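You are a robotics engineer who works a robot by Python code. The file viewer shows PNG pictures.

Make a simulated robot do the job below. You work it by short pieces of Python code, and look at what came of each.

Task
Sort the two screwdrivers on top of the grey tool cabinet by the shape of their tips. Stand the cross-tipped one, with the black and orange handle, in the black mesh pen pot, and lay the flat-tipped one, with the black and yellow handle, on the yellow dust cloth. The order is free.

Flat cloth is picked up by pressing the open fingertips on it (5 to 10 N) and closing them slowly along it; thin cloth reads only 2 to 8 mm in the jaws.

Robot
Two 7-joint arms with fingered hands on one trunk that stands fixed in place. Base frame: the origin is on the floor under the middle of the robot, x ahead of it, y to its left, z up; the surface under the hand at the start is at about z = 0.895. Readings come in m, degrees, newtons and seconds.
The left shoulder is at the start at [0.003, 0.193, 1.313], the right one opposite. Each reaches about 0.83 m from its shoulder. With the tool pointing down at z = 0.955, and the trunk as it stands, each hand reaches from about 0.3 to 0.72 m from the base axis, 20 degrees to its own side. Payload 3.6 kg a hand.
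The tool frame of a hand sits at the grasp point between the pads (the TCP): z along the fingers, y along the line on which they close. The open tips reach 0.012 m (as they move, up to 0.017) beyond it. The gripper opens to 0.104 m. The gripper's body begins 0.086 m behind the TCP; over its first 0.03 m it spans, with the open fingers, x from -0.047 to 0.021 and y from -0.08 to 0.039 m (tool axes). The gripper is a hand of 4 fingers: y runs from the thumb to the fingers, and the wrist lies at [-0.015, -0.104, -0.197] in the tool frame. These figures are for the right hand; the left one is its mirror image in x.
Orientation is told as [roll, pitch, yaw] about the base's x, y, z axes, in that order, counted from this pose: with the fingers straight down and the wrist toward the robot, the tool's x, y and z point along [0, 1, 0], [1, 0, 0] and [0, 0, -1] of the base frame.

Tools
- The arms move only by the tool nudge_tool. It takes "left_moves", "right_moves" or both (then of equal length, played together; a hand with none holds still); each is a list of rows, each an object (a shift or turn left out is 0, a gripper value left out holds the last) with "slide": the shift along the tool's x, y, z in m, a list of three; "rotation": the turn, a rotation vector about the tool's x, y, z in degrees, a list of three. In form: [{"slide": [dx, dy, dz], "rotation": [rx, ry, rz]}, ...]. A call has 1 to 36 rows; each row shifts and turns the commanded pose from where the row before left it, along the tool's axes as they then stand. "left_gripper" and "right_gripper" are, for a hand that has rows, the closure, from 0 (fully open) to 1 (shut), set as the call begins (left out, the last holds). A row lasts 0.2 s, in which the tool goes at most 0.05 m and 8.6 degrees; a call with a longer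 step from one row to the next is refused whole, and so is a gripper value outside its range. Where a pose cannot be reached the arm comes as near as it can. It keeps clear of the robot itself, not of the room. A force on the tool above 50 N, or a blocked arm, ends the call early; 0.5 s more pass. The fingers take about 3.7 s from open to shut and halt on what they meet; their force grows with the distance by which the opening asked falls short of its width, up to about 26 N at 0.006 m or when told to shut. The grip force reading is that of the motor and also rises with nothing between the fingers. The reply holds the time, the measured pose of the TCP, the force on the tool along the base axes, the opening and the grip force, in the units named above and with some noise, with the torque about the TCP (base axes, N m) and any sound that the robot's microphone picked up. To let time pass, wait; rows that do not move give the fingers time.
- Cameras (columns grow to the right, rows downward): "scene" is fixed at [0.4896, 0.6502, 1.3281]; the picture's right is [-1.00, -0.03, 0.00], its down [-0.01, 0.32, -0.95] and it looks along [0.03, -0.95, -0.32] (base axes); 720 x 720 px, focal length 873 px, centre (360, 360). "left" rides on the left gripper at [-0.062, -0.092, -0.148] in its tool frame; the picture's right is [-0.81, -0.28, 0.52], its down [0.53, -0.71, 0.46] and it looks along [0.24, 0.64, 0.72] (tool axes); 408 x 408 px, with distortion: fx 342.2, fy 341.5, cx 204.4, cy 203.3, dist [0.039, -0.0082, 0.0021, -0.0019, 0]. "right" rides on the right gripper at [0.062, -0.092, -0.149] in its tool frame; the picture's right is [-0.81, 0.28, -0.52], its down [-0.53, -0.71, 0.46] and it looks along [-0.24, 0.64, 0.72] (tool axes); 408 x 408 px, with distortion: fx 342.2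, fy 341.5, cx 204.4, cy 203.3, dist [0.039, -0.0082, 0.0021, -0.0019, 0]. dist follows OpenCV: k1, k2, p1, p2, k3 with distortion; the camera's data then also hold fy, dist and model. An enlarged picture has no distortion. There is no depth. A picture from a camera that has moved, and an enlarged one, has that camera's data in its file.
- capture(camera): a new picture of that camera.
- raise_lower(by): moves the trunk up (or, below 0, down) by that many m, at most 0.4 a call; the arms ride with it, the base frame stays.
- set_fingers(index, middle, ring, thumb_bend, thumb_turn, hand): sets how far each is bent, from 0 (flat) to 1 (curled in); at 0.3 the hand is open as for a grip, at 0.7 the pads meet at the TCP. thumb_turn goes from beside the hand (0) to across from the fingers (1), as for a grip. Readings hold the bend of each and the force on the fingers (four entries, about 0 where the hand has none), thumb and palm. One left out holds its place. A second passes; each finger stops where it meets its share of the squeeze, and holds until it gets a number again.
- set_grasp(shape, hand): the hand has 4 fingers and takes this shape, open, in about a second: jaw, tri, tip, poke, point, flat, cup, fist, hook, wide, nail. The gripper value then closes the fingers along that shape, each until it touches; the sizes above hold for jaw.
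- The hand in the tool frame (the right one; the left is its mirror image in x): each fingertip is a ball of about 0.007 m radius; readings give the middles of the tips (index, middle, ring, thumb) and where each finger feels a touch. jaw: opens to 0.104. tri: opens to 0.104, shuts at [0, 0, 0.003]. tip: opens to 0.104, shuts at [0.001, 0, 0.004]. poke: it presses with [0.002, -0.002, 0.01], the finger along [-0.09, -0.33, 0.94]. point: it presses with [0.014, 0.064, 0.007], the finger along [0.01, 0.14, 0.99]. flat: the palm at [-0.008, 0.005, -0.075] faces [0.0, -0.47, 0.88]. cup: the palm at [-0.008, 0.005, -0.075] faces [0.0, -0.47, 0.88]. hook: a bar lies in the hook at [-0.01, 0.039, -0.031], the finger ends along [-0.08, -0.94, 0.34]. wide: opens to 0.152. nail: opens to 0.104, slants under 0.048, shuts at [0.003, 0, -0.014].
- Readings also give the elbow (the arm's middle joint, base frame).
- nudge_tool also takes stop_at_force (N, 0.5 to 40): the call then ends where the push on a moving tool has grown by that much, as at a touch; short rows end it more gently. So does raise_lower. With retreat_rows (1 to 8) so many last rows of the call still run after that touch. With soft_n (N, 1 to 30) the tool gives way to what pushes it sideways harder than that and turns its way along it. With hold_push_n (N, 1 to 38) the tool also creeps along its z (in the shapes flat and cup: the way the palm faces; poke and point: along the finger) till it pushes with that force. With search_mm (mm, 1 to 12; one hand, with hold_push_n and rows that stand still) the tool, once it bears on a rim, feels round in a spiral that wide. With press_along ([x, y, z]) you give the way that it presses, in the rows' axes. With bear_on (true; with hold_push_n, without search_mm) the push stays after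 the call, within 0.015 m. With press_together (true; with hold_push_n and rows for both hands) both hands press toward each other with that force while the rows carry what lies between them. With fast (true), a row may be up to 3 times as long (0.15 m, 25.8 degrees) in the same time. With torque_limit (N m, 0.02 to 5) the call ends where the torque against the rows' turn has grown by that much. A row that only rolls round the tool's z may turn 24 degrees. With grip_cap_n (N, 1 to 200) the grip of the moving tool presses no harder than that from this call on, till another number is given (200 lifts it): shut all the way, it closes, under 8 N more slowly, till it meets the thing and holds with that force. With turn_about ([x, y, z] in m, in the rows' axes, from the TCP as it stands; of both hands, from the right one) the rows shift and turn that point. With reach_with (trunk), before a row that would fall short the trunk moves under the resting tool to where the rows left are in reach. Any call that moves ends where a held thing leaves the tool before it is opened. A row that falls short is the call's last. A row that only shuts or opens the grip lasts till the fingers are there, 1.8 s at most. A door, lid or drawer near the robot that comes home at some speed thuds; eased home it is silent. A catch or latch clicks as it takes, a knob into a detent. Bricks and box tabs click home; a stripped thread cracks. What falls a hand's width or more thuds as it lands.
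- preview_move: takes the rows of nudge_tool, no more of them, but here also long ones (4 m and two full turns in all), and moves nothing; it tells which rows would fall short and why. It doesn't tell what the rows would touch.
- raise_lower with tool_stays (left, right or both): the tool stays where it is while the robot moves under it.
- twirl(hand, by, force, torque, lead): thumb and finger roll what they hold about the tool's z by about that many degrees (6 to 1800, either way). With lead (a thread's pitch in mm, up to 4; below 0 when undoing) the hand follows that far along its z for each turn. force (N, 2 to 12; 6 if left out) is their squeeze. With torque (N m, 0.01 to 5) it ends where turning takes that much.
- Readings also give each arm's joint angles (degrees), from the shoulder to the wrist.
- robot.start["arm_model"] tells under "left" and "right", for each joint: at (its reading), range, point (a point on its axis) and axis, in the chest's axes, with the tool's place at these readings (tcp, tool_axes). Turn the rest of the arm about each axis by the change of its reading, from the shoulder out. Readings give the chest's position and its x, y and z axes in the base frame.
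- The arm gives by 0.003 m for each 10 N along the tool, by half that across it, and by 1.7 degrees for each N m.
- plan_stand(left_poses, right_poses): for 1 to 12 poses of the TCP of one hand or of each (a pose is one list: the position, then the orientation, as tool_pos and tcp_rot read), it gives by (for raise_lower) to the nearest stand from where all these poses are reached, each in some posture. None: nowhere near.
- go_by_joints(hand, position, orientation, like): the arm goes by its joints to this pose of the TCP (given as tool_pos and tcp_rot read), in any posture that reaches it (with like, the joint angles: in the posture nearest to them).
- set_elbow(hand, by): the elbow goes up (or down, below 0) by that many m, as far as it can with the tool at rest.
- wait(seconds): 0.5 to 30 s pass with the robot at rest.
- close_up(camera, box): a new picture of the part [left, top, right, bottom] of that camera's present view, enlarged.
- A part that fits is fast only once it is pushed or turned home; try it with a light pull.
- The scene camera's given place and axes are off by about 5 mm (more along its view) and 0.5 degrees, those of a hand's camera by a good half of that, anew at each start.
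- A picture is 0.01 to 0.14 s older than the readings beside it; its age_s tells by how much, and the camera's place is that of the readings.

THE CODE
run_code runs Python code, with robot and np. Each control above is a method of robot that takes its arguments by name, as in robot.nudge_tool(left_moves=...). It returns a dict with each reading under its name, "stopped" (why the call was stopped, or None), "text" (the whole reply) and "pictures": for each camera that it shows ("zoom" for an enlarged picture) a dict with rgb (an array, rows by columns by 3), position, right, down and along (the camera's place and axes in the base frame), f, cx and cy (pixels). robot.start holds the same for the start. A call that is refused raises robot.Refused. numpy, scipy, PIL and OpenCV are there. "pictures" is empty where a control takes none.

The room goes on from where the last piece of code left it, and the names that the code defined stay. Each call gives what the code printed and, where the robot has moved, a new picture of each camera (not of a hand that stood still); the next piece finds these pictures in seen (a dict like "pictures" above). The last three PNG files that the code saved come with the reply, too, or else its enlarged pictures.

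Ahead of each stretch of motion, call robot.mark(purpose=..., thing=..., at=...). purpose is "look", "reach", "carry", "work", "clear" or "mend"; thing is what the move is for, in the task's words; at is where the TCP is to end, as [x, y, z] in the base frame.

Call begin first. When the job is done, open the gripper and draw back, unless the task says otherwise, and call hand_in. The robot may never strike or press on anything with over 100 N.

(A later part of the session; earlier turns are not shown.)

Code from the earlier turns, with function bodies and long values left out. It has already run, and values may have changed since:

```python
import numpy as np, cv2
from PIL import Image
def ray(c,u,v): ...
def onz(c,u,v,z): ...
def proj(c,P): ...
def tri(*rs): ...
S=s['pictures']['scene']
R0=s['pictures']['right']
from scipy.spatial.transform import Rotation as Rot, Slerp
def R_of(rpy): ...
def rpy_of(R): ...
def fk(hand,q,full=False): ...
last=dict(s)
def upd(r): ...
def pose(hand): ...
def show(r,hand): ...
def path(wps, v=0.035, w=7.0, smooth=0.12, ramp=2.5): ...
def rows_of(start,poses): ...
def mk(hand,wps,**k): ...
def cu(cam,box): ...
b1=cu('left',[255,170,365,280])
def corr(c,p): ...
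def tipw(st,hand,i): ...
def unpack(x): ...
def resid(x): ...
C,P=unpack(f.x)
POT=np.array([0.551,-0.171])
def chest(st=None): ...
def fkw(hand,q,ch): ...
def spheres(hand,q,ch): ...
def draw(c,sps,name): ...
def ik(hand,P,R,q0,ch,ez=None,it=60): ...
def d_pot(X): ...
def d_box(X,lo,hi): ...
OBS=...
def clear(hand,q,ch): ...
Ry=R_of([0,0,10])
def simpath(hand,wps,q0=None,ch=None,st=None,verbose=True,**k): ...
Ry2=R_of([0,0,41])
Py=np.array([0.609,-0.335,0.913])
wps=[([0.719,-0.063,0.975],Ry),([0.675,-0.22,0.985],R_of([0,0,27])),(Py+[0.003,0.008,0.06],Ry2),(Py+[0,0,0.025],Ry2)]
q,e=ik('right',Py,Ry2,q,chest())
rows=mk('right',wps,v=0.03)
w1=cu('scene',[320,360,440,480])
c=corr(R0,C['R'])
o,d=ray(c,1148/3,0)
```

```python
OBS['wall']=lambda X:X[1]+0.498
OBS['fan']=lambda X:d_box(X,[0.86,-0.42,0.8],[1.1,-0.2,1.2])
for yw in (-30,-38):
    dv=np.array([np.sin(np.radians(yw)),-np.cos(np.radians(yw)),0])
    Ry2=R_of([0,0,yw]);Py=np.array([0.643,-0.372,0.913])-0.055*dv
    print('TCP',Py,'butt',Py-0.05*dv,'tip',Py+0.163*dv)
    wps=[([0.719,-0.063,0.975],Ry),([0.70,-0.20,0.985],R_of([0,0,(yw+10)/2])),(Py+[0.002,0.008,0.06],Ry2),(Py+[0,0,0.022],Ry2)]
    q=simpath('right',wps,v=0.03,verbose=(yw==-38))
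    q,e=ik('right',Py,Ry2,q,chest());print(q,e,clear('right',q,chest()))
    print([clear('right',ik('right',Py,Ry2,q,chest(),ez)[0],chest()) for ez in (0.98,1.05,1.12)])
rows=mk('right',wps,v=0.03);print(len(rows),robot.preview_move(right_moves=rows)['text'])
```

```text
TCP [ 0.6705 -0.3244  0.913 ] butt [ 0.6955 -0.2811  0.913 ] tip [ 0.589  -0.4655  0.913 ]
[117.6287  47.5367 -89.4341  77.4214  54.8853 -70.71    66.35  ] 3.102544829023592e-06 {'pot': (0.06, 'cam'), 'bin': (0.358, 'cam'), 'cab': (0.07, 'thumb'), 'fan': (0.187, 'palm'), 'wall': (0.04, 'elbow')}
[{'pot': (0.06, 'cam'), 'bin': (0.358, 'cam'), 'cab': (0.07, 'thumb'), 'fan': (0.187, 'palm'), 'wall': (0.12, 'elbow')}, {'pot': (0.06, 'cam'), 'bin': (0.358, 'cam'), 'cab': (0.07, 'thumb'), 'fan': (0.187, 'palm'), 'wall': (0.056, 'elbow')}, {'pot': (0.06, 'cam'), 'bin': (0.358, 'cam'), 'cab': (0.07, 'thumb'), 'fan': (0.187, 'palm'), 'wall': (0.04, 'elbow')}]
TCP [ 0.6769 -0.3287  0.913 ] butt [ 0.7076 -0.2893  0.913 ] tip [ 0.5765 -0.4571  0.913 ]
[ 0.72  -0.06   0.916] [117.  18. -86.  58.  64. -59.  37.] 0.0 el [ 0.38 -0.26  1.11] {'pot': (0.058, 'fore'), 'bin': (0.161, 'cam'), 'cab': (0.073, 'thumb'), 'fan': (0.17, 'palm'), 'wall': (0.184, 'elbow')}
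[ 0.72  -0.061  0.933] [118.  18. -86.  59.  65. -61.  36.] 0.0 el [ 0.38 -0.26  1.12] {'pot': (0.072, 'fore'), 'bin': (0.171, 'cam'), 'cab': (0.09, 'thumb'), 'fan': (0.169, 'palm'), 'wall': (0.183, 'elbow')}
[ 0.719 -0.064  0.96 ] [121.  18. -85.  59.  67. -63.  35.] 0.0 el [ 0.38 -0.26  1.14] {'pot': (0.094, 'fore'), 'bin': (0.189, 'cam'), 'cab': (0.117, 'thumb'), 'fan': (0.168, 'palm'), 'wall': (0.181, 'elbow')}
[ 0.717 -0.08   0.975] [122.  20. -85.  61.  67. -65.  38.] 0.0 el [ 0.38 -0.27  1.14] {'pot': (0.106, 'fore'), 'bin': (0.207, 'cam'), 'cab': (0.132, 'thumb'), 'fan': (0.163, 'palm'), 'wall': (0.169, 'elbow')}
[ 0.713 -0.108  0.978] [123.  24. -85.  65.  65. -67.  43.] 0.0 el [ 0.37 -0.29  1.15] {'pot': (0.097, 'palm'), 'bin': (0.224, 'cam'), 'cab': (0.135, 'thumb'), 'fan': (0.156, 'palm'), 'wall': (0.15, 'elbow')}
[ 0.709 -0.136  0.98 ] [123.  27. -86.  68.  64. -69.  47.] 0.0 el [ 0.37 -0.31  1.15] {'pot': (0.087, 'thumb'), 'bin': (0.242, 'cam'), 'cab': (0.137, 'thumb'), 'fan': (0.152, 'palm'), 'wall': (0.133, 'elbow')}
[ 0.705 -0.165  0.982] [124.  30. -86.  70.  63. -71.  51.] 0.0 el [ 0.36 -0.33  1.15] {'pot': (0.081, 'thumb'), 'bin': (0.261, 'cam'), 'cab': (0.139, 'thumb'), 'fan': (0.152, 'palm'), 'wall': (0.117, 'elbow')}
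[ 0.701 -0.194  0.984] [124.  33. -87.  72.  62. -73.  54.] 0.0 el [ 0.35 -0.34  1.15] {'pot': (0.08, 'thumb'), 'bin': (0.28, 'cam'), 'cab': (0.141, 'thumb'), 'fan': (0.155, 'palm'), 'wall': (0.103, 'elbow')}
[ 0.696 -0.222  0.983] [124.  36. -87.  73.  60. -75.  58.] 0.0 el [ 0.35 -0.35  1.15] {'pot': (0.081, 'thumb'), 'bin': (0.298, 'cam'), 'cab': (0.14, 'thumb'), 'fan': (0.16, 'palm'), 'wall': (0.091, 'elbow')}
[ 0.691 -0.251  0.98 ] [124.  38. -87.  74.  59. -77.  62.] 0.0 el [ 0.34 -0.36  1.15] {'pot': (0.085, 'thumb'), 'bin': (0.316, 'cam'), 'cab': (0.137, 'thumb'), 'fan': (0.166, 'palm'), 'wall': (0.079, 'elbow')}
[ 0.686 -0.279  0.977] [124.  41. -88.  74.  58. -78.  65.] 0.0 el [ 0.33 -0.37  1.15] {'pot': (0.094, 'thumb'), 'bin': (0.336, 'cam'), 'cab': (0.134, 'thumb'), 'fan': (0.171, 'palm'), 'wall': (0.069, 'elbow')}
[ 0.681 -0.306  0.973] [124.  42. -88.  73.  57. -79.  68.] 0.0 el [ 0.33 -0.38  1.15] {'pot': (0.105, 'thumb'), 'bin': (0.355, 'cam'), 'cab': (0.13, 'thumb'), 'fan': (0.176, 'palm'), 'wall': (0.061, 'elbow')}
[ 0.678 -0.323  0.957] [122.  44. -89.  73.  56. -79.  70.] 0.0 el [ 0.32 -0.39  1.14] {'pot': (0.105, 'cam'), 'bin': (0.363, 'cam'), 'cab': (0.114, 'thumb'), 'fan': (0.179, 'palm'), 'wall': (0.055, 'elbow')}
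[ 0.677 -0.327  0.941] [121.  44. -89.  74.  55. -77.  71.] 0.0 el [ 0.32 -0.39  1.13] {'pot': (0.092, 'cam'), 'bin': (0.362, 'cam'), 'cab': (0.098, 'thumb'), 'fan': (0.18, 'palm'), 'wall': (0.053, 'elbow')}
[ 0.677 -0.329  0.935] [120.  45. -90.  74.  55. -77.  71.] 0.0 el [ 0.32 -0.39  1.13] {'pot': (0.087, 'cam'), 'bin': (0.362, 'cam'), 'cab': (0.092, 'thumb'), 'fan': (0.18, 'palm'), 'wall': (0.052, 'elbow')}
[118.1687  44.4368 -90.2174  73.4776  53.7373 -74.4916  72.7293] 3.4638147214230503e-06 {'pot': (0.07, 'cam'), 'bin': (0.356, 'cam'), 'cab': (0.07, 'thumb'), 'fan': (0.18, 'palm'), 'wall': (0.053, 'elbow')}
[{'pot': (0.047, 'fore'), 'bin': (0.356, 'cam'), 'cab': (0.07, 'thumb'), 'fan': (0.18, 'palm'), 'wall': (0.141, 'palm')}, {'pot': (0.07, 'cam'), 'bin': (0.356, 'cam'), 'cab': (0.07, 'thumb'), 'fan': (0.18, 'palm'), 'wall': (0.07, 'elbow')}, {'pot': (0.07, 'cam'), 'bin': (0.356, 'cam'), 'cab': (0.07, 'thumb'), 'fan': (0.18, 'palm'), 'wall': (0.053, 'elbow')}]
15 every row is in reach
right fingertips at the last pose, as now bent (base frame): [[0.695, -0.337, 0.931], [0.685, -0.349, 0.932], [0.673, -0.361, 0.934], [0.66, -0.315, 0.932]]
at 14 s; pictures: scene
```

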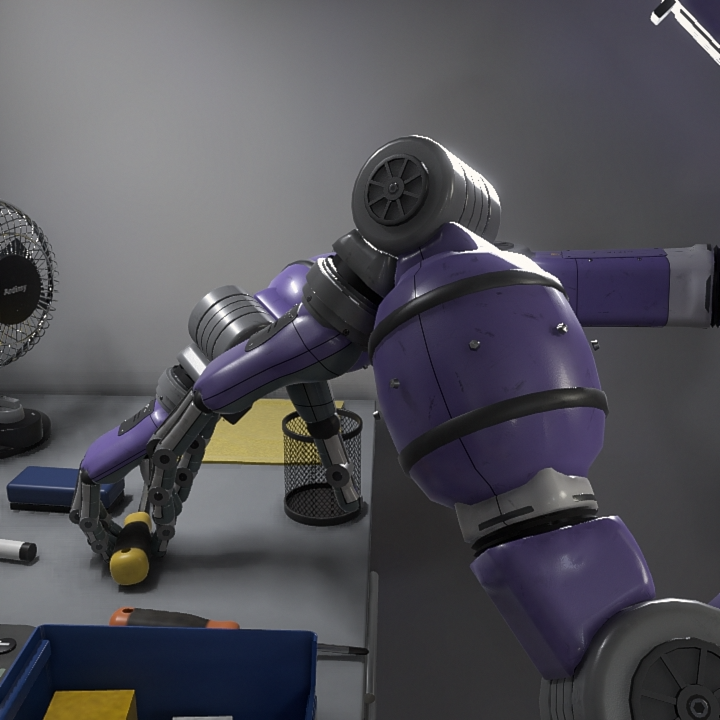

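```python
robot.mark(purpose='carry',thing='flat-tipped screwdriver, to the yellow dust cloth',at=[float(a) for a in Py])
r=upd(robot.nudge_tool(right_moves=rows));show(r,'right');print(clear('right',last['right_joint angles'],chest()))
```

```text
stopped: None | t 17.9
   tool_pos [0.6787, -0.329, 0.9348]
   tcp_rot [-0.3, -0.1, -37.9]
   ft_force [0.0, -0.1, -0.1]
   ft_torque [0.04, 0.0, 0.01]
   opening 0.0236
   grasp_force 15.8
   finger forces [9.1, 3.9, 3.3, 0.0, 15.9, 0.1]
   fingertips [[0.0058, 0.0168, 0.0046], [-0.0115, 0.0189, 0.0039], [-0.0279, 0.0158, -0.0006], [0.0005, -0.0236, 0.0034]]
   joint angles [120.1, 44.3, -89.2, 73.2, 54.6, -76.7, 70.9]
   elbow [0.3188, -0.3881, 1.1337]
  chest [0.0596, -0.0003, 1.1433] [[0.8601, 0.0, -0.5101], [0.0, 1.0, 0.0001], [0.5101, -0.0001, 0.8601]] [-0.366, 0.17]
{'pot': (0.088, 'cam'), 'bin': (0.362, 'cam'), 'cab': (0.092, 'thumb'), 'fan': (0.179, 'palm'), 'wall': (0.053, 'elbow')}
at 18 s; pictures: scene, right
```

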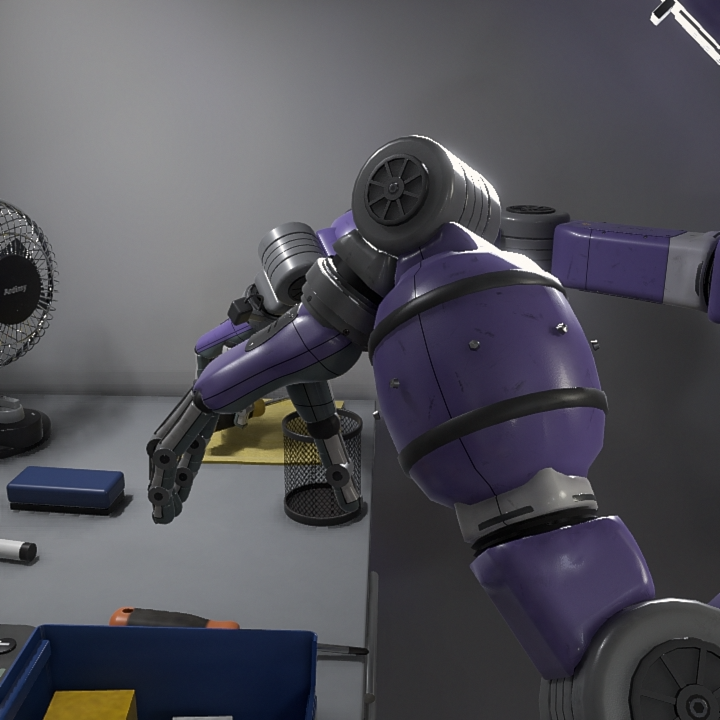

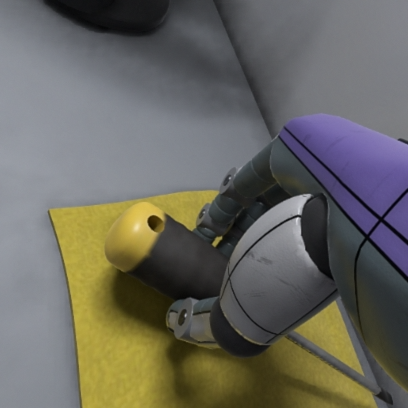

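```python
c=corr(seen['right'],C['R']);print('tip',onz(c,392,400,0.926),'hole',onz(c,155,223,0.951),'corner',onz(c,49,210,0.898))
r=upd(robot.nudge_tool(right_moves=mk('right',[([0.678,-0.329,0.9125],Ry2)],v=0.005,ramp=1.5),stop_at_force=3));show(r,'right')
if last['right_tool_pos'][2]<0.917:
    robot.mark(purpose='clear',thing='flat-tipped screwdriver on the yellow dust cloth',at=[0.70,-0.36,1.05])
    r=upd(robot.nudge_tool(right_moves=[{}],right_gripper=0.45));show(r,'right')
```

```text
tip [ 0.5791 -0.4509  0.926 ] hole [ 0.6996 -0.2997  0.951 ] corner [ 0.7335 -0.2681  0.898 ]
stopped: None | t 19.5
   tool_pos [0.6782, -0.3288, 0.9114]
   tcp_rot [0.1, 0.2, -38.0]
   ft_force [-0.2, -0.3, -0.3]
   ft_torque [-0.01, 0.0, 0.0]
   opening 0.0237
   grasp_force 16.0
   finger forces [8.9, 3.9, 3.7, 0.1, 15.9, 0.1]
   fingertips [[0.0058, 0.0168, 0.0046], [-0.0115, 0.0189, 0.0039], [-0.0284, 0.0158, 0.0006], [0.0005, -0.0236, 0.0034]]
   joint angles [117.6, 44.4, -89.1, 73.1, 53.5, -74.6, 72.0]
   elbow [0.319, -0.3897, 1.1198]
  chest [0.0596, -0.0002, 1.1433] [[0.8601, 0.0, -0.5101], [0.0, 1.0, 0.0], [0.5101, 0.0, 0.8601]] [-0.366, 0.17]
stopped: None | t 21.1
   tool_pos [0.6782, -0.3286, 0.9113]
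   tcp_rot [0.1, 0.1, -38.0]
   ft_force [0.4, -0.2, -0.1]
   ft_torque [0.02, 0.04, 0.0]
   opening 0.0583
   grasp_force 0.1
   finger forces [0.0, 0.0, 0.1, 0.0, 0.1, 0.0]
   fingertips [[0.0061, 0.0359, 0.0034], [-0.0103, 0.0365, 0.0039], [-0.028, 0.0365, -0.0002], [-0.0009, -0.0385, 0.0027]]
   joint angles [117.6, 44.4, -89.1, 73.0, 53.5, -74.7, 72.0]
   elbow [0.3199, -0.3898, 1.1218]
  chest [0.0596, -0.0002, 1.1433] [[0.8601, 0.0, -0.5101], [0.0, 1.0, 0.0], [0.5101, 0.0, 0.8601]] [-0.366, 0.17]
at 21 s; pictures: scene, right
```

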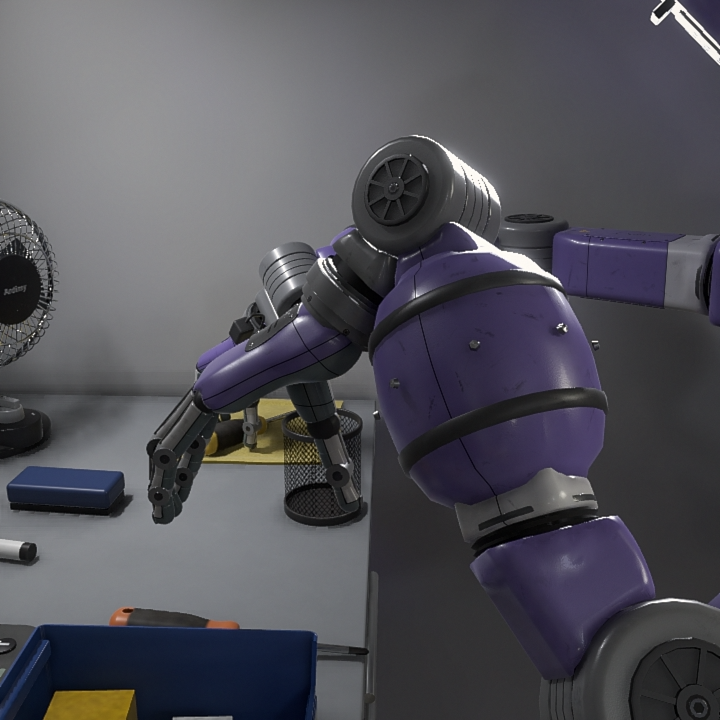

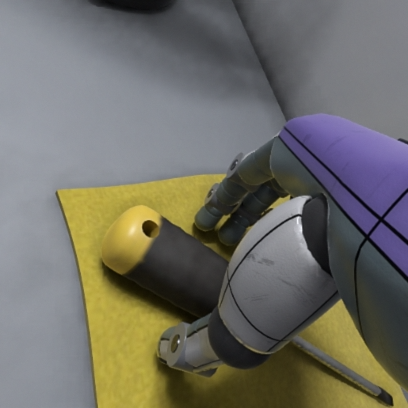

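```python
b1n=cu('left',[255,170,365,280]);b2n=cu('left',[338,338,408,408])
Image.fromarray(np.hstack([b1['rgb'],b1n['rgb'],b2n['rgb']])).save('m1.png')
c=corr(b1,C['L'])
OB=onz(c,107,445-408,0.911);OT=P['otip'];print('butt',OB,'tip',OT,np.linalg.norm(OB-OT))
for a,b in (((90,140),(192,87)),((135,224),(240,169)),((190,302),(278,257)),((215,360),(322,325))):
    p1,p2=onz(c,*a,0.909),onz(c,*b,0.909);print((p1+p2)/2,np.linalg.norm(p1-p2))
print('neck',onz(c,284,369,0.9055))
u=(OB-OT)/np.linalg.norm(OB-OT);yo=np.degrees(np.arctan2(u[1],u[0]));print(u,yo)
Rg=Rot.from_euler('z',yo,degrees=True).as_matrix()@Rot.from_euler('y',-7,degrees=True).as_matrix()@R_of([0,0,-90])
Go=np.array([0.650,0.0655,0.9105])
def mid(Ra,Rb,t): return Slerp([0,1],Rot.from_matrix([Ra,Rb]))(t).as_matrix()
wl=[([0.635,0.070,1.005],mid(pose('left')[1],Rg,0.93)),(Go-0.045*Rg[:,2],Rg)]
q=simpath('left',wl,v=0.03)
qg,e=ik('left',Go,Rg,q,chest());print('grasp',qg,e,clear('left',qg,chest()))
tip_t=Rg.T@(OT-Go);u_t=Rg.T@u;print(tip_t,u_t)
def place_R(lean,phi,head):
    un=np.array([np.sin(np.radians(lean))*np.cos(np.radians(phi)),np.sin(np.radians(lean))*np.sin(np.radians(phi)),np.cos(np.radians(lean))])
    def fr(a,b):
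        b=b-a*(a@b);b/=np.linalg.norm(b);return np.array([a,b,np.cross(a,b)]).T
    return fr(un,np.array([np.cos(np.radians(head)),np.sin(np.radians(head)),0]))@fr(u_t,np.array([0,0,1.])).T,un
for head in (-25,-40,-55):
    Rp,un=place_R(19,90,head);tipP=np.array([POT[0],POT[1]-0.010,0.898]);Pp=tipP-Rp@tip_t
    print('head',head,Pp,rpy_of(Rp),np.degrees(Rot.from_matrix(Rp@Rg.T).magnitude()))
    w2=[(Go+[-0.008,0,0.07],Rg),([0.60,-0.01,1.12],mid(Rg,Rp,0.55)),(Pp+[0,0.02,0.135],Rp),(Pp+[0,0,0.05],Rp),(Pp,Rp)]
    q=simpath('left',w2,q0=qg,st=(Go,Rg),v=0.035,verbose=head==-40);print(q,clear('left',q,chest()))
```

```text
, 'cab': (0.136, 'elbow'), 'fan': (0.392, 'palm'), 'wall': (0.576, 'cam')}
[0.604 0.092 1.03 ] [ 97.  24. -33.  91.  59. -94.  -4.] 0.0 el [0.35 0.31 1.04] {'pot': (0.251, 'thumb'), 'bin': (0.085, 'fore'), 'cab': (0.136, 'elbow'), 'fan': (0.385, 'palm'), 'wall': (0.585, 'cam')}
[0.61  0.089 1.026] [ 97.  24. -33.  87.  63. -93. -12.] 0.0 el [0.36 0.3  1.04] {'pot': (0.248, 'palm'), 'bin': (0.083, 'fore'), 'cab': (0.137, 'elbow'), 'fan': (0.378, 'palm'), 'wall': (0.582, 'palm')}
[0.615 0.085 1.021] [ 98.  23. -33.  83.  66. -93. -20.] 0.0 el [0.36 0.3  1.04] {'pot': (0.245, 'palm'), 'bin': (0.08, 'fore'), 'cab': (0.137, 'elbow'), 'fan': (0.37, 'palm'), 'wall': (0.579, 'palm')}
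[0.62  0.081 1.017] [ 99.  21. -34.  78.  69. -93. -28.] 0.0 el [0.36 0.29 1.05] {'pot': (0.241, 'palm'), 'bin': (0.078, 'fore'), 'cab': (0.138, 'elbow'), 'fan': (0.363, 'palm'), 'wall': (0.575, 'palm')}
[0.625 0.078 1.013] [101.  20. -34.  73.  71. -93. -37.] 0.0 el [0.37 0.28 1.05] {'pot': (0.238, 'palm'), 'bin': (0.077, 'fore'), 'cab': (0.141, 'elbow'), 'fan': (0.355, 'palm'), 'wall': (0.571, 'palm')}
[0.63  0.074 1.009] [103.  18. -35.  67.  74. -94. -45.] 0.0 el [0.37 0.27 1.06] {'pot': (0.234, 'palm'), 'bin': (0.077, 'fore'), 'cab': (0.144, 'elbow'), 'fan': (0.347, 'palm'), 'wall': (0.567, 'palm')}
[0.635 0.07  0.999] [104.  16. -36.  61.  75. -94. -54.] 0.0 el [0.37 0.26 1.07] {'pot': (0.229, 'palm'), 'bin': (0.076, 'fore'), 'cab': (0.144, 'fore'), 'fan': (0.339, 'palm'), 'wall': (0.563, 'palm')}
[0.64  0.068 0.977] [103.  15. -36.  56.  76. -94. -61.] 0.0 el [0.38 0.25 1.06] {'pot': (0.22, 'palm'), 'bin': (0.067, 'thumb'), 'cab': (0.134, 'thumb'), 'fan': (0.332, 'palm'), 'wall': (0.559, 'palm')}
[0.643 0.066 0.961] [103.  14. -37.  53.  76. -93. -65.] 0.0 el [0.38 0.25 1.06] {'pot': (0.215, 'palm'), 'bin': (0.054, 'thumb'), 'cab': (0.117, 'thumb'), 'fan': (0.328, 'palm'), 'wall': (0.557, 'palm')}
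[0.645 0.066 0.955] [103.  13. -37.  52.  76. -93. -67.] 0.0001 el [0.38 0.25 1.06] {'pot': (0.213, 'palm'), 'bin': (0.05, 'thumb'), 'cab': (0.112, 'thumb'), 'fan': (0.327, 'palm'), 'wall': (0.557, 'palm')}
grasp [ 99.7405  12.6912 -37.9312  49.1883  75.1352 -88.999  -71.2759] 5.765864173394706e-05 {'pot': (0.209, 'palm'), 'bin': (0.029, 'thumb'), 'cab': (0.067, 'thumb'), 'fan': (0.324, 'palm'), 'wall': (0.556, 'palm')}
[-0.1518 -0.0001 -0.0082] [0.9975 0.     0.071 ]
head -25 [ 0.5486 -0.1306  1.0414] [ 101.9806  -17.3314 -115.    ] 94.80001116265285
[ 62.3959  15.9654 -48.6648 108.9252  39.8766  -5.5974 -85.1171] {'pot': (0.054, 'thumb'), 'bin': (0.082, 'fore'), 'cab': (0.016, 'cam'), 'fan': (0.364, 'thumb'), 'wall': (0.396, 'palm')}
head -40 [ 0.5489 -0.1301  1.0412] [ 106.1518  -14.7764 -130.    ] 100.32308547505775
[0.649 0.065 0.917] [100.  13. -38.  50.  75. -90. -71.] 0.0 el [0.37 0.24 1.05] {'pot': (0.209, 'palm'), 'bin': (0.031, 'thumb'), 'cab': (0.074, 'thumb'), 'fan': (0.324, 'palm'), 'wall': (0.557, 'palm')}
[0.647 0.065 0.937] [101.  13. -37.  52.  76. -91. -69.] 0.0 el [0.38 0.25 1.05] {'pot': (0.21, 'palm'), 'bin': (0.039, 'thumb'), 'cab': (0.094, 'thumb'), 'fan': (0.325, 'palm'), 'wall': (0.556, 'palm')}
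[0.643 0.063 0.968] [103.  14. -36.  56.  77. -93. -66.] 0.0 el [0.38 0.25 1.06] {'pot': (0.214, 'palm'), 'bin': (0.06, 'thumb'), 'cab': (0.124, 'thumb'), 'fan': (0.328, 'palm'), 'wall': (0.555, 'palm')}
[0.638 0.057 0.992] [102.  16. -35.  62.  77. -92. -64.] 0.0 el [0.37 0.26 1.06] {'pot': (0.216, 'palm'), 'bin': (0.068, 'fore'), 'cab': (0.134, 'fore'), 'fan': (0.333, 'palm'), 'wall': (0.553, 'palm')}
[0.633 0.049 1.011] [100.  18. -33.  70.  78. -90. -62.] 0.0 el [0.37 0.27 1.05] {'pot': (0.216, 'palm'), 'bin': (0.068, 'fore'), 'cab': (0.131, 'fore'), 'fan': (0.338, 'palm'), 'wall': (0.549, 'palm')}
[0.628 0.04  1.028] [ 97.  19. -31.  78.  78. -87. -62.] 0.0 el [0.36 0.28 1.04] {'pot': (0.216, 'palm'), 'bin': (0.068, 'fore'), 'cab': (0.127, 'fore'), 'fan': (0.344, 'palm'), 'wall': (0.545, 'palm')}
[0.622 0.03  1.046] [ 95.  20. -29.  84.  77. -83. -63.] 0.0 el [0.36 0.29 1.02] {'pot': (0.217, 'palm'), 'bin': (0.069, 'fore'), 'cab': (0.123, 'fore'), 'fan': (0.35, 'palm'), 'wall': (0.541, 'palm')}
[0.617 0.021 1.063] [ 92.  20. -27.  90.  77. -79. -64.] 0.0 el [0.35 0.29 1.01] {'pot': (0.218, 'palm'), 'bin': (0.07, 'fore'), 'cab': (0.12, 'fore'), 'fan': (0.356, 'palm'), 'wall': (0.536, 'palm')}
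[0.612 0.011 1.081] [ 90.  21. -26.  95.  76. -75. -66.] 0.0 el [0.35 0.29 1.  ] {'pot': (0.219, 'thumb'), 'bin': (0.071, 'fore'), 'cab': (0.116, 'fore'), 'fan': (0.361, 'palm'), 'wall': (0.531, 'palm')}
[0.607 0.002 1.098] [ 88.  20. -24.  99.  76. -72. -68.] 0.0 el [0.34 0.29 0.99] {'pot': (0.218, 'thumb'), 'bin': (0.073, 'fore'), 'cab': (0.113, 'fore'), 'fan': (0.366, 'palm'), 'wall': (0.526, 'palm')}
[ 0.601 -0.009  1.113] [ 86.  20. -23. 102.  75. -67. -71.] 0.0 el [0.34 0.29 0.98] {'pot': (0.216, 'thumb'), 'bin': (0.075, 'fore'), 'cab': (0.108, 'fore'), 'fan': (0.37, 'palm'), 'wall': (0.52, 'palm')}
[ 0.594 -0.022  1.125] [ 83.  18. -22. 105.  74. -63. -75.] 0.0 el [0.33 0.28 0.97] {'pot': (0.21, 'thumb'), 'bin': (0.071, 'fore'), 'cab': (0.103, 'fore'), 'fan': (0.373, 'palm'), 'wall': (0.51, 'palm')}
[ 0.586 -0.037  1.135] [ 80.  17. -22. 108.  73. -58. -80.] 0.0 el [0.32 0.27 0.96] {'pot': (0.202, 'thumb'), 'bin': (0.065, 'fore'), 'cab': (0.098, 'fore'), 'fan': (0.372, 'thumb'), 'wall': (0.499, 'palm')}
[ 0.579 -0.052  1.144] [ 77.  15. -22. 110.  73. -53. -85.] 0.0 el [0.32 0.26 0.94] {'pot': (0.192, 'thumb'), 'bin': (0.061, 'fore'), 'cab': (0.095, 'fore'), 'fan': (0.37, 'thumb'), 'wall': (0.486, 'palm')}
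[ 0.571 -0.067  1.152] [ 75.  13. -23. 111.  74. -48. -92.] 0.0 el [0.31 0.25 0.93] {'pot': (0.184, 'thumb'), 'bin': (0.057, 'fore'), 'cab': (0.093, 'fore'), 'fan': (0.368, 'thumb'), 'wall': (0.473, 'palm')}
[ 0.563 -0.082  1.161] [  73.   10.  -24.  111.   77.  -44. -101.] 0.0 el [0.3  0.24 0.92] {'pot': (0.175, 'thumb'), 'bin': (0.053, 'fore'), 'cab': (0.093, 'fore'), 'fan': (0.365, 'thumb'), 'wall': (0.459, 'palm')}
[ 0.556 -0.097  1.165] [  71.    8.  -25.  110.   81.  -40. -112.] 0.0001 el [0.3  0.22 0.91] {'pot': (0.163, 'cam'), 'bin': (0.048, 'fore'), 'cab': (0.088, 'fore'), 'fan': (0.362, 'thumb'), 'wall': (0.445, 'palm')}
[ 0.551 -0.109  1.158] [  68.    6.  -26.  109.   86.  -38. -122.] 0.0 el [0.29 0.21 0.9 ] {'pot': (0.143, 'cam'), 'bin': (0.044, 'fore'), 'cab': (0.077, 'fore'), 'fan': (0.359, 'thumb'), 'wall': (0.433, 'palm')}
[ 0.549 -0.119  1.135] [  65.    5.  -26.  107.   90.  -37. -132.] 0.0 el [0.27 0.21 0.89] {'pot': (0.123, 'thumb'), 'bin': (0.045, 'fore'), 'cab': (0.066, 'fore'), 'fan': (0.356, 'thumb'), 'wall': (0.423, 'palm')}
[ 0.549 -0.126  1.103] [  61.    4.  -27.  105.   95.  -38. -141.] 0.0 el [0.26 0.2  0.88] {'pot': (0.094, 'thumb'), 'bin': (0.047, 'fore'), 'cab': (0.053, 'fore'), 'fan': (0.353, 'thumb'), 'wall': (0.417, 'palm')}
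[ 0.549 -0.129  1.069] [  57.    2.  -26.  102.   99.  -39. -150.] 0.0 el [0.24 0.19 0.86] {'pot': (0.069, 'thumb'), 'bin': (0.054, 'fore'), 'cab': (0.028, 'cam'), 'fan': (0.352, 'thumb'), 'wall': (0.413, 'palm')}
[ 0.549 -0.13   1.048] [  55.    2.  -25.  100.  101.  -41. -155.] 0.0 el [0.23 0.19 0.86] {'pot': (0.058, 'thumb'), 'bin': (0.054, 'wrist'), 'cab': (0.007, 'cam'), 'fan': (0.352, 'thumb'), 'wall': (0.413, 'palm')}
[ 0.549 -0.13   1.041] [  54.    1.  -25.   99.  102.  -41. -156.] 0.0 el [0.23 0.19 0.86] {'pot': (0.056, 'thumb'), 'bin': (0.054, 'wrist'), 'cab': (0.0, 'cam'), 'fan': (0.352, 'thumb'), 'wall': (0.412, 'palm')}
[  54.0967    1.2894  -25.1437   99.4078  102.0455  -41.3374 -156.4538] {'pot': (0.056, 'thumb'), 'bin': (0.054, 'wrist'), 'cab': (0.0, 'cam'), 'fan': (0.352, 'thumb'), 'wall': (0.412, 'palm')}
head -55 [ 0.5494 -0.1296  1.041 ] [ 109.5395  -11.172  -145.    ] 107.33496506481039
[  59.7895   -5.5111  -14.3683   85.1765  107.5606  -67.3639 -164.1114] {'pot': (0.057, 'thumb'), 'bin': (0.017, 'fore'), 'cab': (-0.003, 'cam'), 'fan': (0.336, 'thumb'), 'wall': (0.422, 'thumb')}
at 21 s; pictures: m1.png
```

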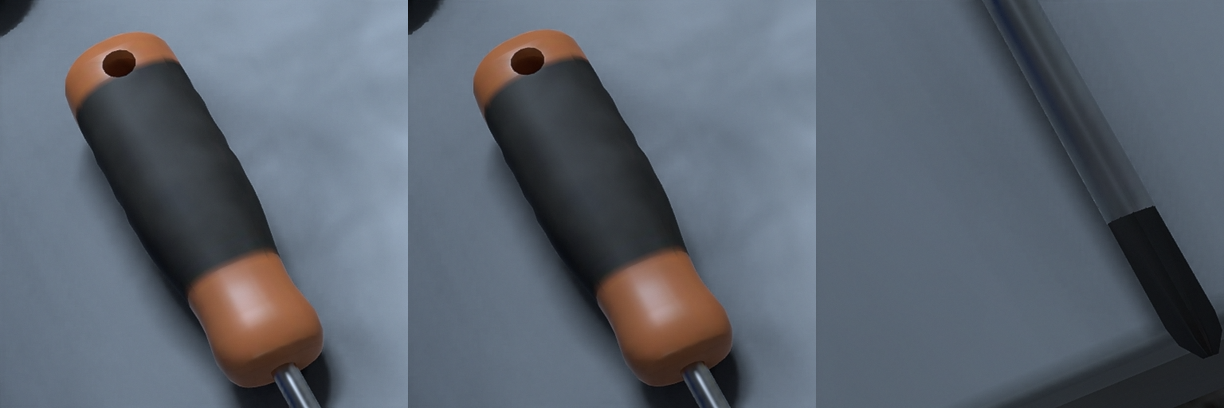

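```python
print('butt',OB,'tip',OT,yo)
for phi,head in ((0,-10),(0,-25),(-20,-25),(-10,-35),(-30,-40)):
    Rp,un=place_R(20,phi,head);tipP=np.array([POT[0],POT[1],0.898])-0.011*np.array([np.cos(np.radians(phi)),np.sin(np.radians(phi)),0]);Pp=tipP-Rp@tip_t
    print('phi',phi,'head',head,Pp,np.degrees(Rot.from_matrix(Rp@Rg.T).magnitude()))
    w2=[(Go+[-0.008,0,0.07],Rg),([0.63,-0.02,1.13],mid(Rg,Rp,0.55)),(Pp+0.135*un,Rp),(Pp,Rp)]
    q=simpath('left',w2,q0=qg,st=(Go,Rg),v=0.045,verbose=(phi,head)==(-20,-25));print(q.round(0),fkw('left',q,chest())[2][[3,5]].round(3).tolist(),clear('left',q,chest()))
```

```text
butt [0.7098 0.0627 0.911 ] tip [0.4985 0.0728 0.9002] -2.731412144791388
phi 0 head -10 [ 0.5896 -0.1706  1.0417] 67.5901687259022
[ 83.   6. -53. 104.  21. -51. -51.] [[0.334, 0.2, 0.954], [0.425, -0.031, 1.102]] {'pot': (0.049, 'thumb'), 'bin': (0.078, 'fore'), 'cab': (0.088, 'fore'), 'fan': (0.321, 'thumb'), 'wall': (0.338, 'palm')}
phi 0 head -25 [ 0.5898 -0.1699  1.0416] 70.91789121878965
[ 77.   6. -42.  99.  52. -43. -83.] [[0.317, 0.205, 0.932], [0.467, 0.012, 1.087]] {'pot': (0.047, 'thumb'), 'bin': (0.048, 'fore'), 'cab': (0.073, 'fore'), 'fan': (0.311, 'thumb'), 'wall': (0.36, 'palm')}
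phi -20 head -25 [ 0.5873 -0.184   1.0417] 70.01761109005977
[0.649 0.065 0.919] [100.  13. -38.  50.  75. -90. -70.] 0.0001 el [0.37 0.24 1.05] {'pot': (0.209, 'palm'), 'bin': (0.031, 'thumb'), 'cab': (0.075, 'thumb'), 'fan': (0.324, 'palm'), 'wall': (0.557, 'palm')}
[0.646 0.065 0.943] [102.  13. -37.  52.  76. -92. -68.] 0.0 el [0.38 0.25 1.06] {'pot': (0.211, 'palm'), 'bin': (0.043, 'thumb'), 'cab': (0.1, 'thumb'), 'fan': (0.326, 'palm'), 'wall': (0.556, 'palm')}
[0.642 0.061 0.98 ] [104.  14. -36.  56.  77. -94. -65.] 0.0 el [0.38 0.25 1.07] {'pot': (0.215, 'palm'), 'bin': (0.07, 'fore'), 'cab': (0.136, 'thumb'), 'fan': (0.327, 'palm'), 'wall': (0.552, 'palm')}
[0.64  0.049 1.009] [104.  15. -35.  62.  77. -93. -64.] 0.0 el [0.38 0.26 1.07] {'pot': (0.215, 'palm'), 'bin': (0.077, 'fore'), 'cab': (0.145, 'fore'), 'fan': (0.325, 'palm'), 'wall': (0.543, 'palm')}
[0.638 0.035 1.034] [104.  15. -35.  68.  76. -91. -63.] 0.0 el [0.38 0.26 1.07] {'pot': (0.214, 'palm'), 'bin': (0.082, 'fore'), 'cab': (0.146, 'elbow'), 'fan': (0.324, 'palm'), 'wall': (0.532, 'palm')}
[0.636 0.02  1.06 ] [104.  15. -34.  74.  76. -89. -63.] 0.0 el [0.38 0.26 1.07] {'pot': (0.216, 'palm'), 'bin': (0.087, 'fore'), 'cab': (0.146, 'elbow'), 'fan': (0.323, 'palm'), 'wall': (0.52, 'palm')}
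[0.634 0.006 1.085] [104.  15. -33.  78.  75. -86. -64.] 0.0 el [0.38 0.26 1.07] {'pot': (0.22, 'palm'), 'bin': (0.092, 'fore'), 'cab': (0.146, 'elbow'), 'fan': (0.322, 'palm'), 'wall': (0.509, 'palm')}
[ 0.632 -0.01   1.11 ] [104.  15. -32.  81.  74. -83. -65.] 0.0 el [0.38 0.26 1.07] {'pot': (0.224, 'thumb'), 'bin': (0.097, 'fore'), 'cab': (0.147, 'elbow'), 'fan': (0.321, 'palm'), 'wall': (0.497, 'palm')}
[ 0.63  -0.033  1.129] [104.  13. -33.  84.  72. -80. -67.] 0.0 el [0.38 0.25 1.07] {'pot': (0.22, 'thumb'), 'bin': (0.098, 'elbow'), 'cab': (0.146, 'elbow'), 'fan': (0.315, 'palm'), 'wall': (0.478, 'palm')}
[ 0.63  -0.066  1.14 ] [103.  10. -34.  86.  69. -75. -69.] 0.0 el [0.38 0.23 1.06] {'pot': (0.206, 'thumb'), 'bin': (0.094, 'elbow'), 'cab': (0.141, 'elbow'), 'fan': (0.303, 'palm'), 'wall': (0.448, 'palm')}
[ 0.63  -0.103  1.148] [103.   7. -36.  86.  65. -69. -71.] 0.0 el [0.38 0.21 1.06] {'pot': (0.192, 'thumb'), 'bin': (0.09, 'fore'), 'cab': (0.137, 'elbow'), 'fan': (0.29, 'palm'), 'wall': (0.414, 'palm')}
[ 0.63  -0.141  1.156] [102.   4. -37.  85.  62. -64. -74.] 0.0 el [0.38 0.19 1.05] {'pot': (0.182, 'thumb'), 'bin': (0.087, 'fore'), 'cab': (0.133, 'elbow'), 'fan': (0.28, 'palm'), 'wall': (0.38, 'palm')}
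[ 0.63  -0.175  1.16 ] [101.   0. -39.  84.  59. -58. -78.] 0.0 el [0.38 0.18 1.05] {'pot': (0.165, 'cam'), 'bin': (0.082, 'fore'), 'cab': (0.13, 'elbow'), 'fan': (0.271, 'thumb'), 'wall': (0.349, 'palm')}
[ 0.624 -0.193  1.147] [ 98.  -1. -41.  86.  56. -54. -80.] 0.0 el [0.37 0.17 1.03] {'pot': (0.138, 'cam'), 'bin': (0.073, 'fore'), 'cab': (0.12, 'elbow'), 'fan': (0.272, 'thumb'), 'wall': (0.333, 'palm')}
[ 0.612 -0.193  1.113] [ 93.   1. -43.  90.  53. -52. -79.] 0.0 el [0.36 0.18 1.01] {'pot': (0.113, 'cam'), 'bin': (0.062, 'fore'), 'cab': (0.106, 'elbow'), 'fan': (0.284, 'thumb'), 'wall': (0.333, 'palm')}
[ 0.598 -0.188  1.073] [ 87.   3. -45.  95.  50. -50. -79.] 0.0 el [0.35 0.19 0.98] {'pot': (0.081, 'thumb'), 'bin': (0.064, 'fore'), 'cab': (0.088, 'fore'), 'fan': (0.298, 'thumb'), 'wall': (0.338, 'palm')}
[ 0.59  -0.185  1.05 ] [ 83.   5. -46.  98.  49. -48. -79.] 0.0 el [0.34 0.2  0.96] {'pot': (0.058, 'thumb'), 'bin': (0.059, 'fore'), 'cab': (0.083, 'fore'), 'fan': (0.307, 'thumb'), 'wall': (0.341, 'palm')}
[ 0.587 -0.184  1.042] [ 82.   5. -46.  98.  48. -47. -79.] 0.0 el [0.33 0.2  0.95] {'pot': (0.05, 'thumb'), 'bin': (0.057, 'fore'), 'cab': (0.082, 'fore'), 'fan': (0.31, 'thumb'), 'wall': (0.342, 'palm')}
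[ 82.   5. -46.  98.  48. -47. -79.] [[0.333, 0.199, 0.953], [0.464, -0.009, 1.107]] {'pot': (0.05, 'thumb'), 'bin': (0.057, 'fore'), 'cab': (0.082, 'fore'), 'fan': (0.31, 'thumb'), 'wall': (0.342, 'palm')}
phi -10 head -35 [ 0.5894 -0.1767  1.0416] 73.4918685191391
[  77.    3.  -35.   92.   71.  -50. -104.] [[0.319, 0.19, 0.935], [0.5, 0.023, 1.087]] {'pot': (0.047, 'thumb'), 'bin': (0.033, 'fore'), 'cab': (0.064, 'fore'), 'fan': (0.301, 'thumb'), 'wall': (0.364, 'palm')}
phi -30 head -40 [ 0.5846 -0.19    1.0417] 74.95471563976248
[  81.    1.  -36.   88.   74.  -55. -109.] [[0.331, 0.181, 0.951], [0.512, 0.013, 1.102]] {'pot': (0.049, 'thumb'), 'bin': (0.036, 'fore'), 'cab': (0.073, 'fore'), 'fan': (0.296, 'thumb'), 'wall': (0.352, 'palm')}
at 21 s; pictures: none, as the robot has not moved
```

```python
Pr=np.array([0.705,-0.385,1.06]);Rr=R_of([0,0,-8])
wr=[([0.678,-0.329,0.965],Ry2),(Pr,Rr)]
qr=simpath('right',wr,v=0.03)
Rp,un=place_R(20,0,-12);tipP=np.array([POT[0]-0.011,POT[1],0.898]);Pp=tipP-Rp@tip_t
sr=spheres('right',qr,chest())
for d in (0,0.07,0.135):
    Pq=Pp+d*un;ql,e=ik('left',Pq,Rp,[90,5,-45,95,30,-50,-55],chest())
    sl=spheres('left',ql,chest())+[(Pq+Rp@np.array([x,0.04,z]),0.02,'fing') for x in (-0.01,0.03) for z in (0,-0.04,-0.08)]+[(Pq+0.05*un,0.02,'butt')]
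    print(d,min((round(np.linalg.norm(a[0]-b[0])-a[1]-b[1],3),a[2],b[2]) for a in sl for b in sr))
rows=mk('right',wr,v=0.03);print(len(rows),robot.preview_move(right_moves=rows)['text'])
rowsl=mk('left',wl,v=0.03);print(len(rowsl),robot.preview_move(left_moves=rowsl)['text'])
```

```text
[ 0.678 -0.329  0.917] [118.  44. -89.  73.  54. -75.  72.] 0.0 el [ 0.32 -0.39  1.12] {'pot': (0.074, 'cam'), 'bin': (0.357, 'cam'), 'cab': (0.074, 'thumb'), 'fan': (0.179, 'palm'), 'wall': (0.053, 'elbow')}
[ 0.678 -0.329  0.933] [120.  44. -89.  73.  54. -77.  71.] 0.0 el [ 0.32 -0.39  1.13] {'pot': (0.087, 'cam'), 'bin': (0.362, 'cam'), 'cab': (0.09, 'thumb'), 'fan': (0.179, 'palm'), 'wall': (0.053, 'elbow')}
[ 0.678 -0.33   0.961] [122.  44. -88.  73.  56. -79.  69.] 0.0 el [ 0.32 -0.39  1.14] {'pot': (0.11, 'cam'), 'bin': (0.371, 'cam'), 'cab': (0.118, 'thumb'), 'fan': (0.178, 'palm'), 'wall': (0.053, 'elbow')}
[ 0.683 -0.339  0.982] [124.  45. -87.  71.  59. -77.  60.] 0.0 el [ 0.32 -0.39  1.15] {'pot': (0.131, 'cam'), 'bin': (0.391, 'cam'), 'cab': (0.139, 'thumb'), 'fan': (0.174, 'palm'), 'wall': (0.049, 'elbow')}
[ 0.689 -0.351  1.003] [125.  46. -85.  68.  62. -74.  50.] 0.0 el [ 0.31 -0.4   1.16] {'pot': (0.152, 'cam'), 'bin': (0.415, 'cam'), 'cab': (0.16, 'thumb'), 'fan': (0.168, 'palm'), 'wall': (0.046, 'elbow')}
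[ 0.695 -0.363  1.023] [127.  46. -84.  63.  67. -72.  38.] 0.0 el [ 0.31 -0.4   1.16] {'pot': (0.176, 'cam'), 'bin': (0.441, 'cam'), 'cab': (0.18, 'thumb'), 'fan': (0.162, 'palm'), 'wall': (0.045, 'fore')}
[ 0.7   -0.375  1.044] [128.  45. -82.  56.  72. -71.  25.] 0.0001 el [ 0.32 -0.39  1.17] {'pot': (0.2, 'cam'), 'bin': (0.468, 'cam'), 'cab': (0.201, 'thumb'), 'fan': (0.156, 'palm'), 'wall': (0.043, 'fore')}
[ 0.704 -0.383  1.056] [129.  43. -80.  51.  75. -71.  17.] 0.0 el [ 0.32 -0.39  1.18] {'pot': (0.216, 'cam'), 'bin': (0.484, 'cam'), 'cab': (0.213, 'thumb'), 'fan': (0.151, 'palm'), 'wall': (0.041, 'fore')}
[ 0.705 -0.385  1.06 ] [130.  43. -80.  49.  76. -71.  14.] 0.0 el [ 0.32 -0.38  1.18] {'pot': (0.221, 'cam'), 'bin': (0.49, 'cam'), 'cab': (0.217, 'thumb'), 'fan': (0.15, 'palm'), 'wall': (0.039, 'fore')}
0 (np.float64(0.128), 'fing', 'cam')
0.07 (np.float64(0.079), 'fing', 'cam')
0.135 (np.float64(0.058), 'fing', 'cam')
9 every row is in reach
right fingertips at the last pose, as now bent (base frame): [[0.74, -0.385, 1.058], [0.738, -0.402, 1.058], [0.736, -0.419, 1.062], [0.667, -0.381, 1.059]]
17 every row is in reach
left fingertips at the last pose, as now bent (base frame): [[0.635, 0.009, 0.95], [0.652, 0.007, 0.951], [0.669, 0.005, 0.957], [0.647, 0.125, 0.953]]
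at 21 s; pictures: scene
```

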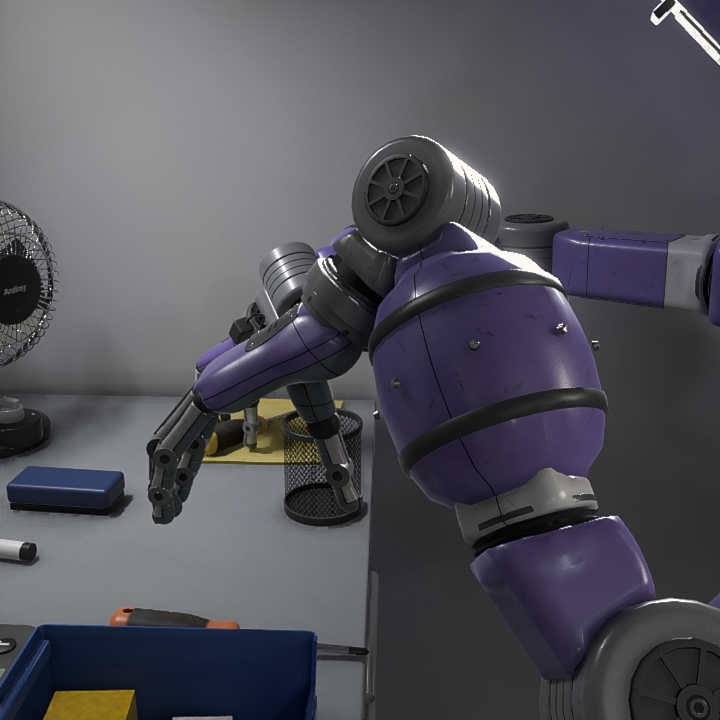

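```python
robot.mark(purpose='clear',thing='flat-tipped screwdriver on the yellow dust cloth',at=[float(a) for a in Pr])
r=upd(robot.nudge_tool(right_moves=rows,right_gripper=0.0));show(r,'right');print(clear('right',last['right_joint angles'],chest()))
Go=np.array([0.652,0.0655,0.9105])
if r['stopped'] is None:
    robot.mark(purpose='reach',thing='cross-tipped screwdriver with the black and orange handle',at=[float(a) for a in Go])
    wl=[([0.635,0.070,1.005],mid(pose('left')[1],Rg,0.93)),(Go-0.04*Rg[:,2],Rg)]
    r=upd(robot.nudge_tool(left_moves=mk('left',wl,v=0.03),left_gripper=0.42));show(r,'left');print(clear('left',last['left_joint angles'],chest()))
```

```text
stopped: None | t 23.2
   tool_pos [0.704, -0.3863, 1.0625]
   tcp_rot [-0.1, 0.0, -8.2]
   ft_force [0.4, -0.1, 0.1]
   ft_torque [-0.01, 0.02, -0.01]
   opening 0.0983
   grasp_force 0.0
   finger forces [0.0, 0.0, 0.0, 0.1, 0.0, 0.0]
   fingertips [[0.0063, 0.0567, 0.0034], [-0.0111, 0.0586, 0.0039], [-0.0285, 0.0603, 0.0], [0.0001, -0.06, 0.001]]
   joint angles [128.8, 42.8, -77.9, 48.8, 74.0, -71.4, 13.8]
   elbow [0.3243, -0.3844, 1.1775]
  chest [0.0591, 0.0001, 1.145] [[0.8612, 0.0, -0.5082], [0.0, 1.0, 0.0], [0.5082, 0.0, 0.8612]] [-0.366, 0.17]
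{'pot': (0.222, 'cam'), 'bin': (0.491, 'cam'), 'cab': (0.218, 'thumb'), 'fan': (0.151, 'palm'), 'wall': (0.039, 'fore')}
stopped: None | t 27.1
   tool_pos [0.6457, 0.0654, 0.9487]
   tcp_rot [6.7, 0.1, -92.6]
   ft_force [-0.5, -0.1, 0.8]
   ft_torque [-0.01, 0.0, -0.03]
   opening 0.0604
   grasp_force 0.0
   finger forces [0.0, 0.0, 0.0, 0.0, 0.0, 0.1]
   fingertips [[-0.0061, 0.0374, 0.0042], [0.011, 0.0376, 0.004], [0.0279, 0.038, 0.001], [0.0005, -0.0386, 0.0031]]
   joint angles [103.9, 14.0, -40.9, 50.7, 79.2, -90.9, -67.5]
   elbow [0.3772, 0.249, 1.0661]
  chest [0.0591, -0.0003, 1.1427] [[0.8604, 0.0, -0.5096], [0.0, 1.0, 0.0], [0.5096, 0.0, 0.8604]] [-0.366, 0.17]
{'pot': (0.211, 'palm'), 'bin': (0.047, 'thumb'), 'cab': (0.105, 'thumb'), 'fan': (0.325, 'palm'), 'wall': (0.555, 'palm')}
at 27 s; pictures: scene, right, left
```

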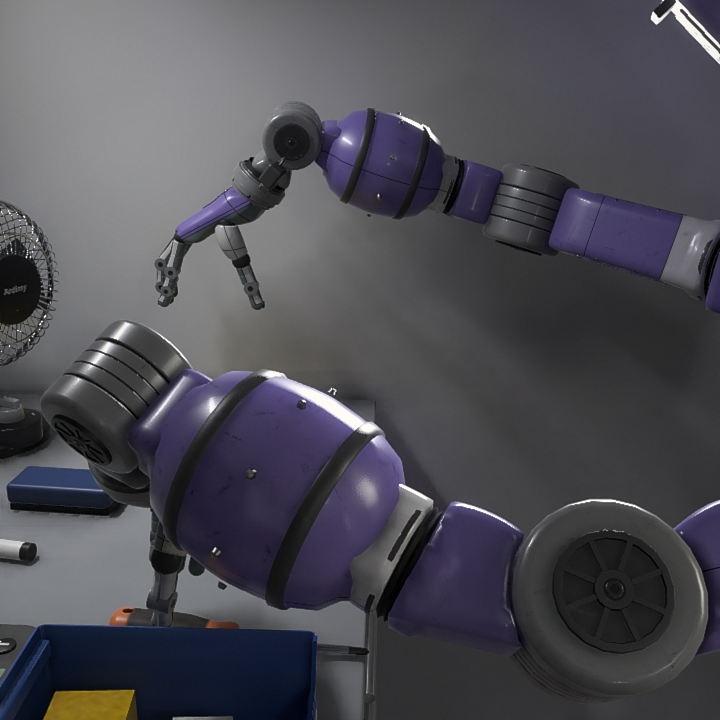

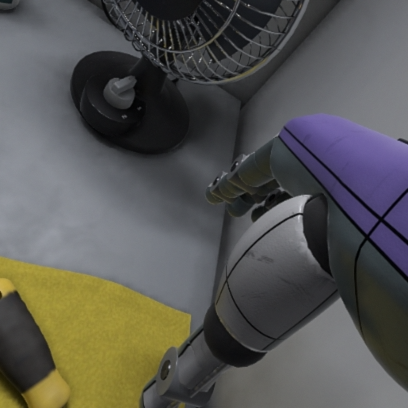

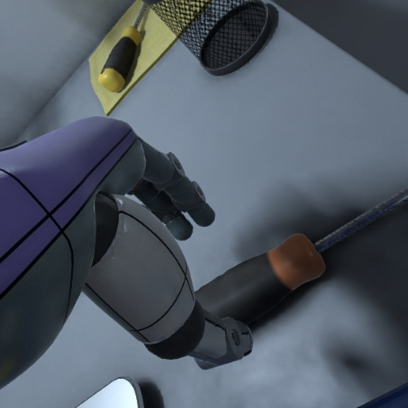

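```python
L4=seen['left'];c=corr(L4,C['L'])
print('neck',onz(c,318,247,0.9055),'shaft',onz(c,407,194,0.903))
for a,b in (((267,252),(292,290)),((225,273),(252,323))):
    p1,p2=onz(c,*a,0.909),onz(c,*b,0.909);print((p1+p2)/2,np.linalg.norm(p1-p2))
d1=cu('left',[170,0,290,120]);dc=corr(d1,C['L']);im=cv2.resize(d1['rgb'],None,fx=2,fy=2,interpolation=cv2.INTER_CUBIC)
for t in np.linspace(0,2*np.pi,48):
    uv=proj(dc,[POT[0]+0.041*np.cos(t),POT[1]+0.041*np.sin(t),0.895])*2;cv2.circle(im,(int(uv[0]),int(uv[1])),2,(0,255,0),-1)
Image.fromarray(im).save('m1.png')
```

```text
neck [0.5987 0.0709 0.9055] shaft [0.5454 0.0735 0.903 ]
[0.6247 0.0705 0.909 ] 0.028818881593642005
[0.6561 0.0691 0.909 ] 0.037725539483555184
at 27 s; pictures: m1.png
```

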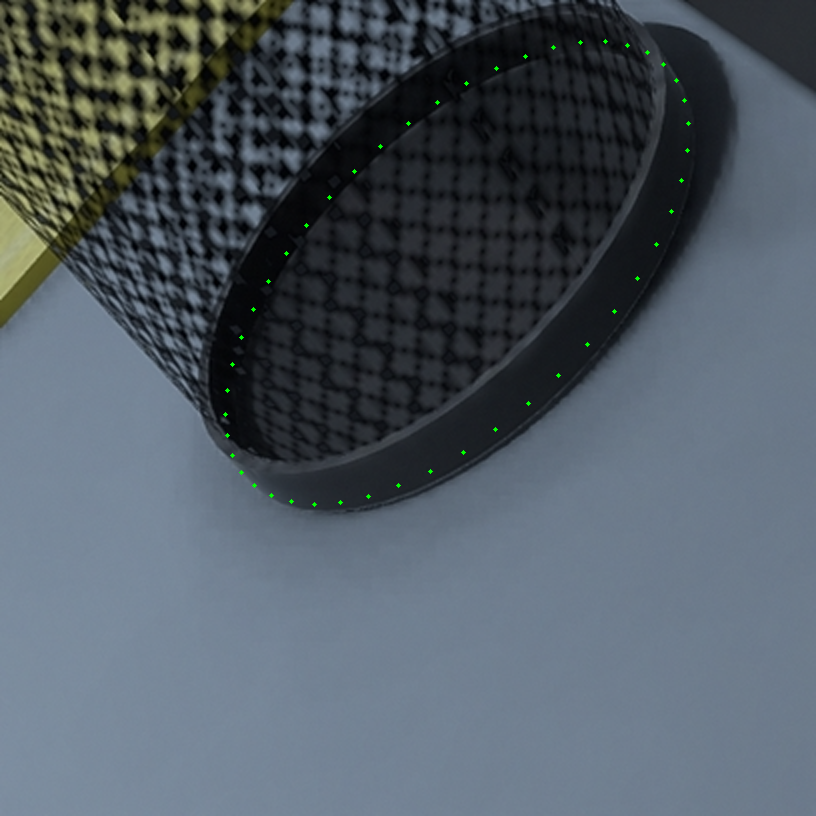

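```python
POT=np.array([0.551,-0.169])
Go=np.array([0.652,0.066,0.910])
r=upd(robot.nudge_tool(left_moves=mk('left',[(Go,Rg)],v=0.01,ramp=1),stop_at_force=6));show(r,'left')
if last['left_tool_pos'][2]<0.915:
    r=upd(robot.nudge_tool(left_moves=[{}],left_gripper=1.0,grip_cap_n=18));show(r,'left');print(r.get('left_touch'),r.get('left_mean force'))
stg=dict(last)
```

```text
stopped: None | t 29.1
   tool_pos [0.6537, 0.0656, 0.9104]
   tcp_rot [7.2, 0.2, -92.7]
   ft_force [-0.4, -0.6, 0.0]
   ft_torque [0.03, -0.01, 0.0]
   opening 0.0604
   grasp_force 0.1
   finger forces [0.0, 0.0, 0.0, 0.0, 0.1, 0.0]
   fingertips [[-0.0061, 0.0374, 0.0042], [0.011, 0.0376, 0.004], [0.0279, 0.038, 0.001], [0.0005, -0.0386, 0.0031]]
   joint angles [101.0, 13.3, -41.2, 48.0, 77.8, -87.5, -71.7]
   elbow [0.3743, 0.2474, 1.0535]
  chest [0.0591, -0.0002, 1.1427] [[0.8604, 0.0, -0.5096], [0.0, 1.0, 0.0], [0.5096, 0.0, 0.8604]] [-0.366, 0.17]
stopped: None | t 31.2
   tool_pos [0.6537, 0.0658, 0.9106]
   tcp_rot [7.2, 0.2, -92.7]
   ft_force [0.5, 0.3, 0.0]
   ft_torque [0.0, 0.03, -0.01]
   opening 0.024
   grasp_force 17.8
   finger forces [9.5, 4.1, 3.6, 0.0, 17.0, 0.1]
   fingertips [[-0.0065, 0.0178, 0.0043], [0.0117, 0.0173, 0.0039], [0.0278, 0.0162, 0.0], [-0.0022, -0.0233, 0.0023]]
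   joint angles [101.0, 13.4, -41.2, 48.0, 77.9, -87.5, -71.7]
   elbow [0.3743, 0.2474, 1.0535]
  chest [0.0591, -0.0003, 1.1427] [[0.8604, 0.0, -0.5096], [0.0, 1.0, 0.0], [0.5096, 0.0, 0.8604]] [-0.366, 0.17]
[[-0.0058, 0.0133, 0.0036], [0.0106, 0.0132, 0.0041], [0.0246, 0.0124, 0.0], [-0.0014, -0.0181, 0.0037]] [0.12, -0.12, 0.07]
at 31 s; pictures: scene, left
```

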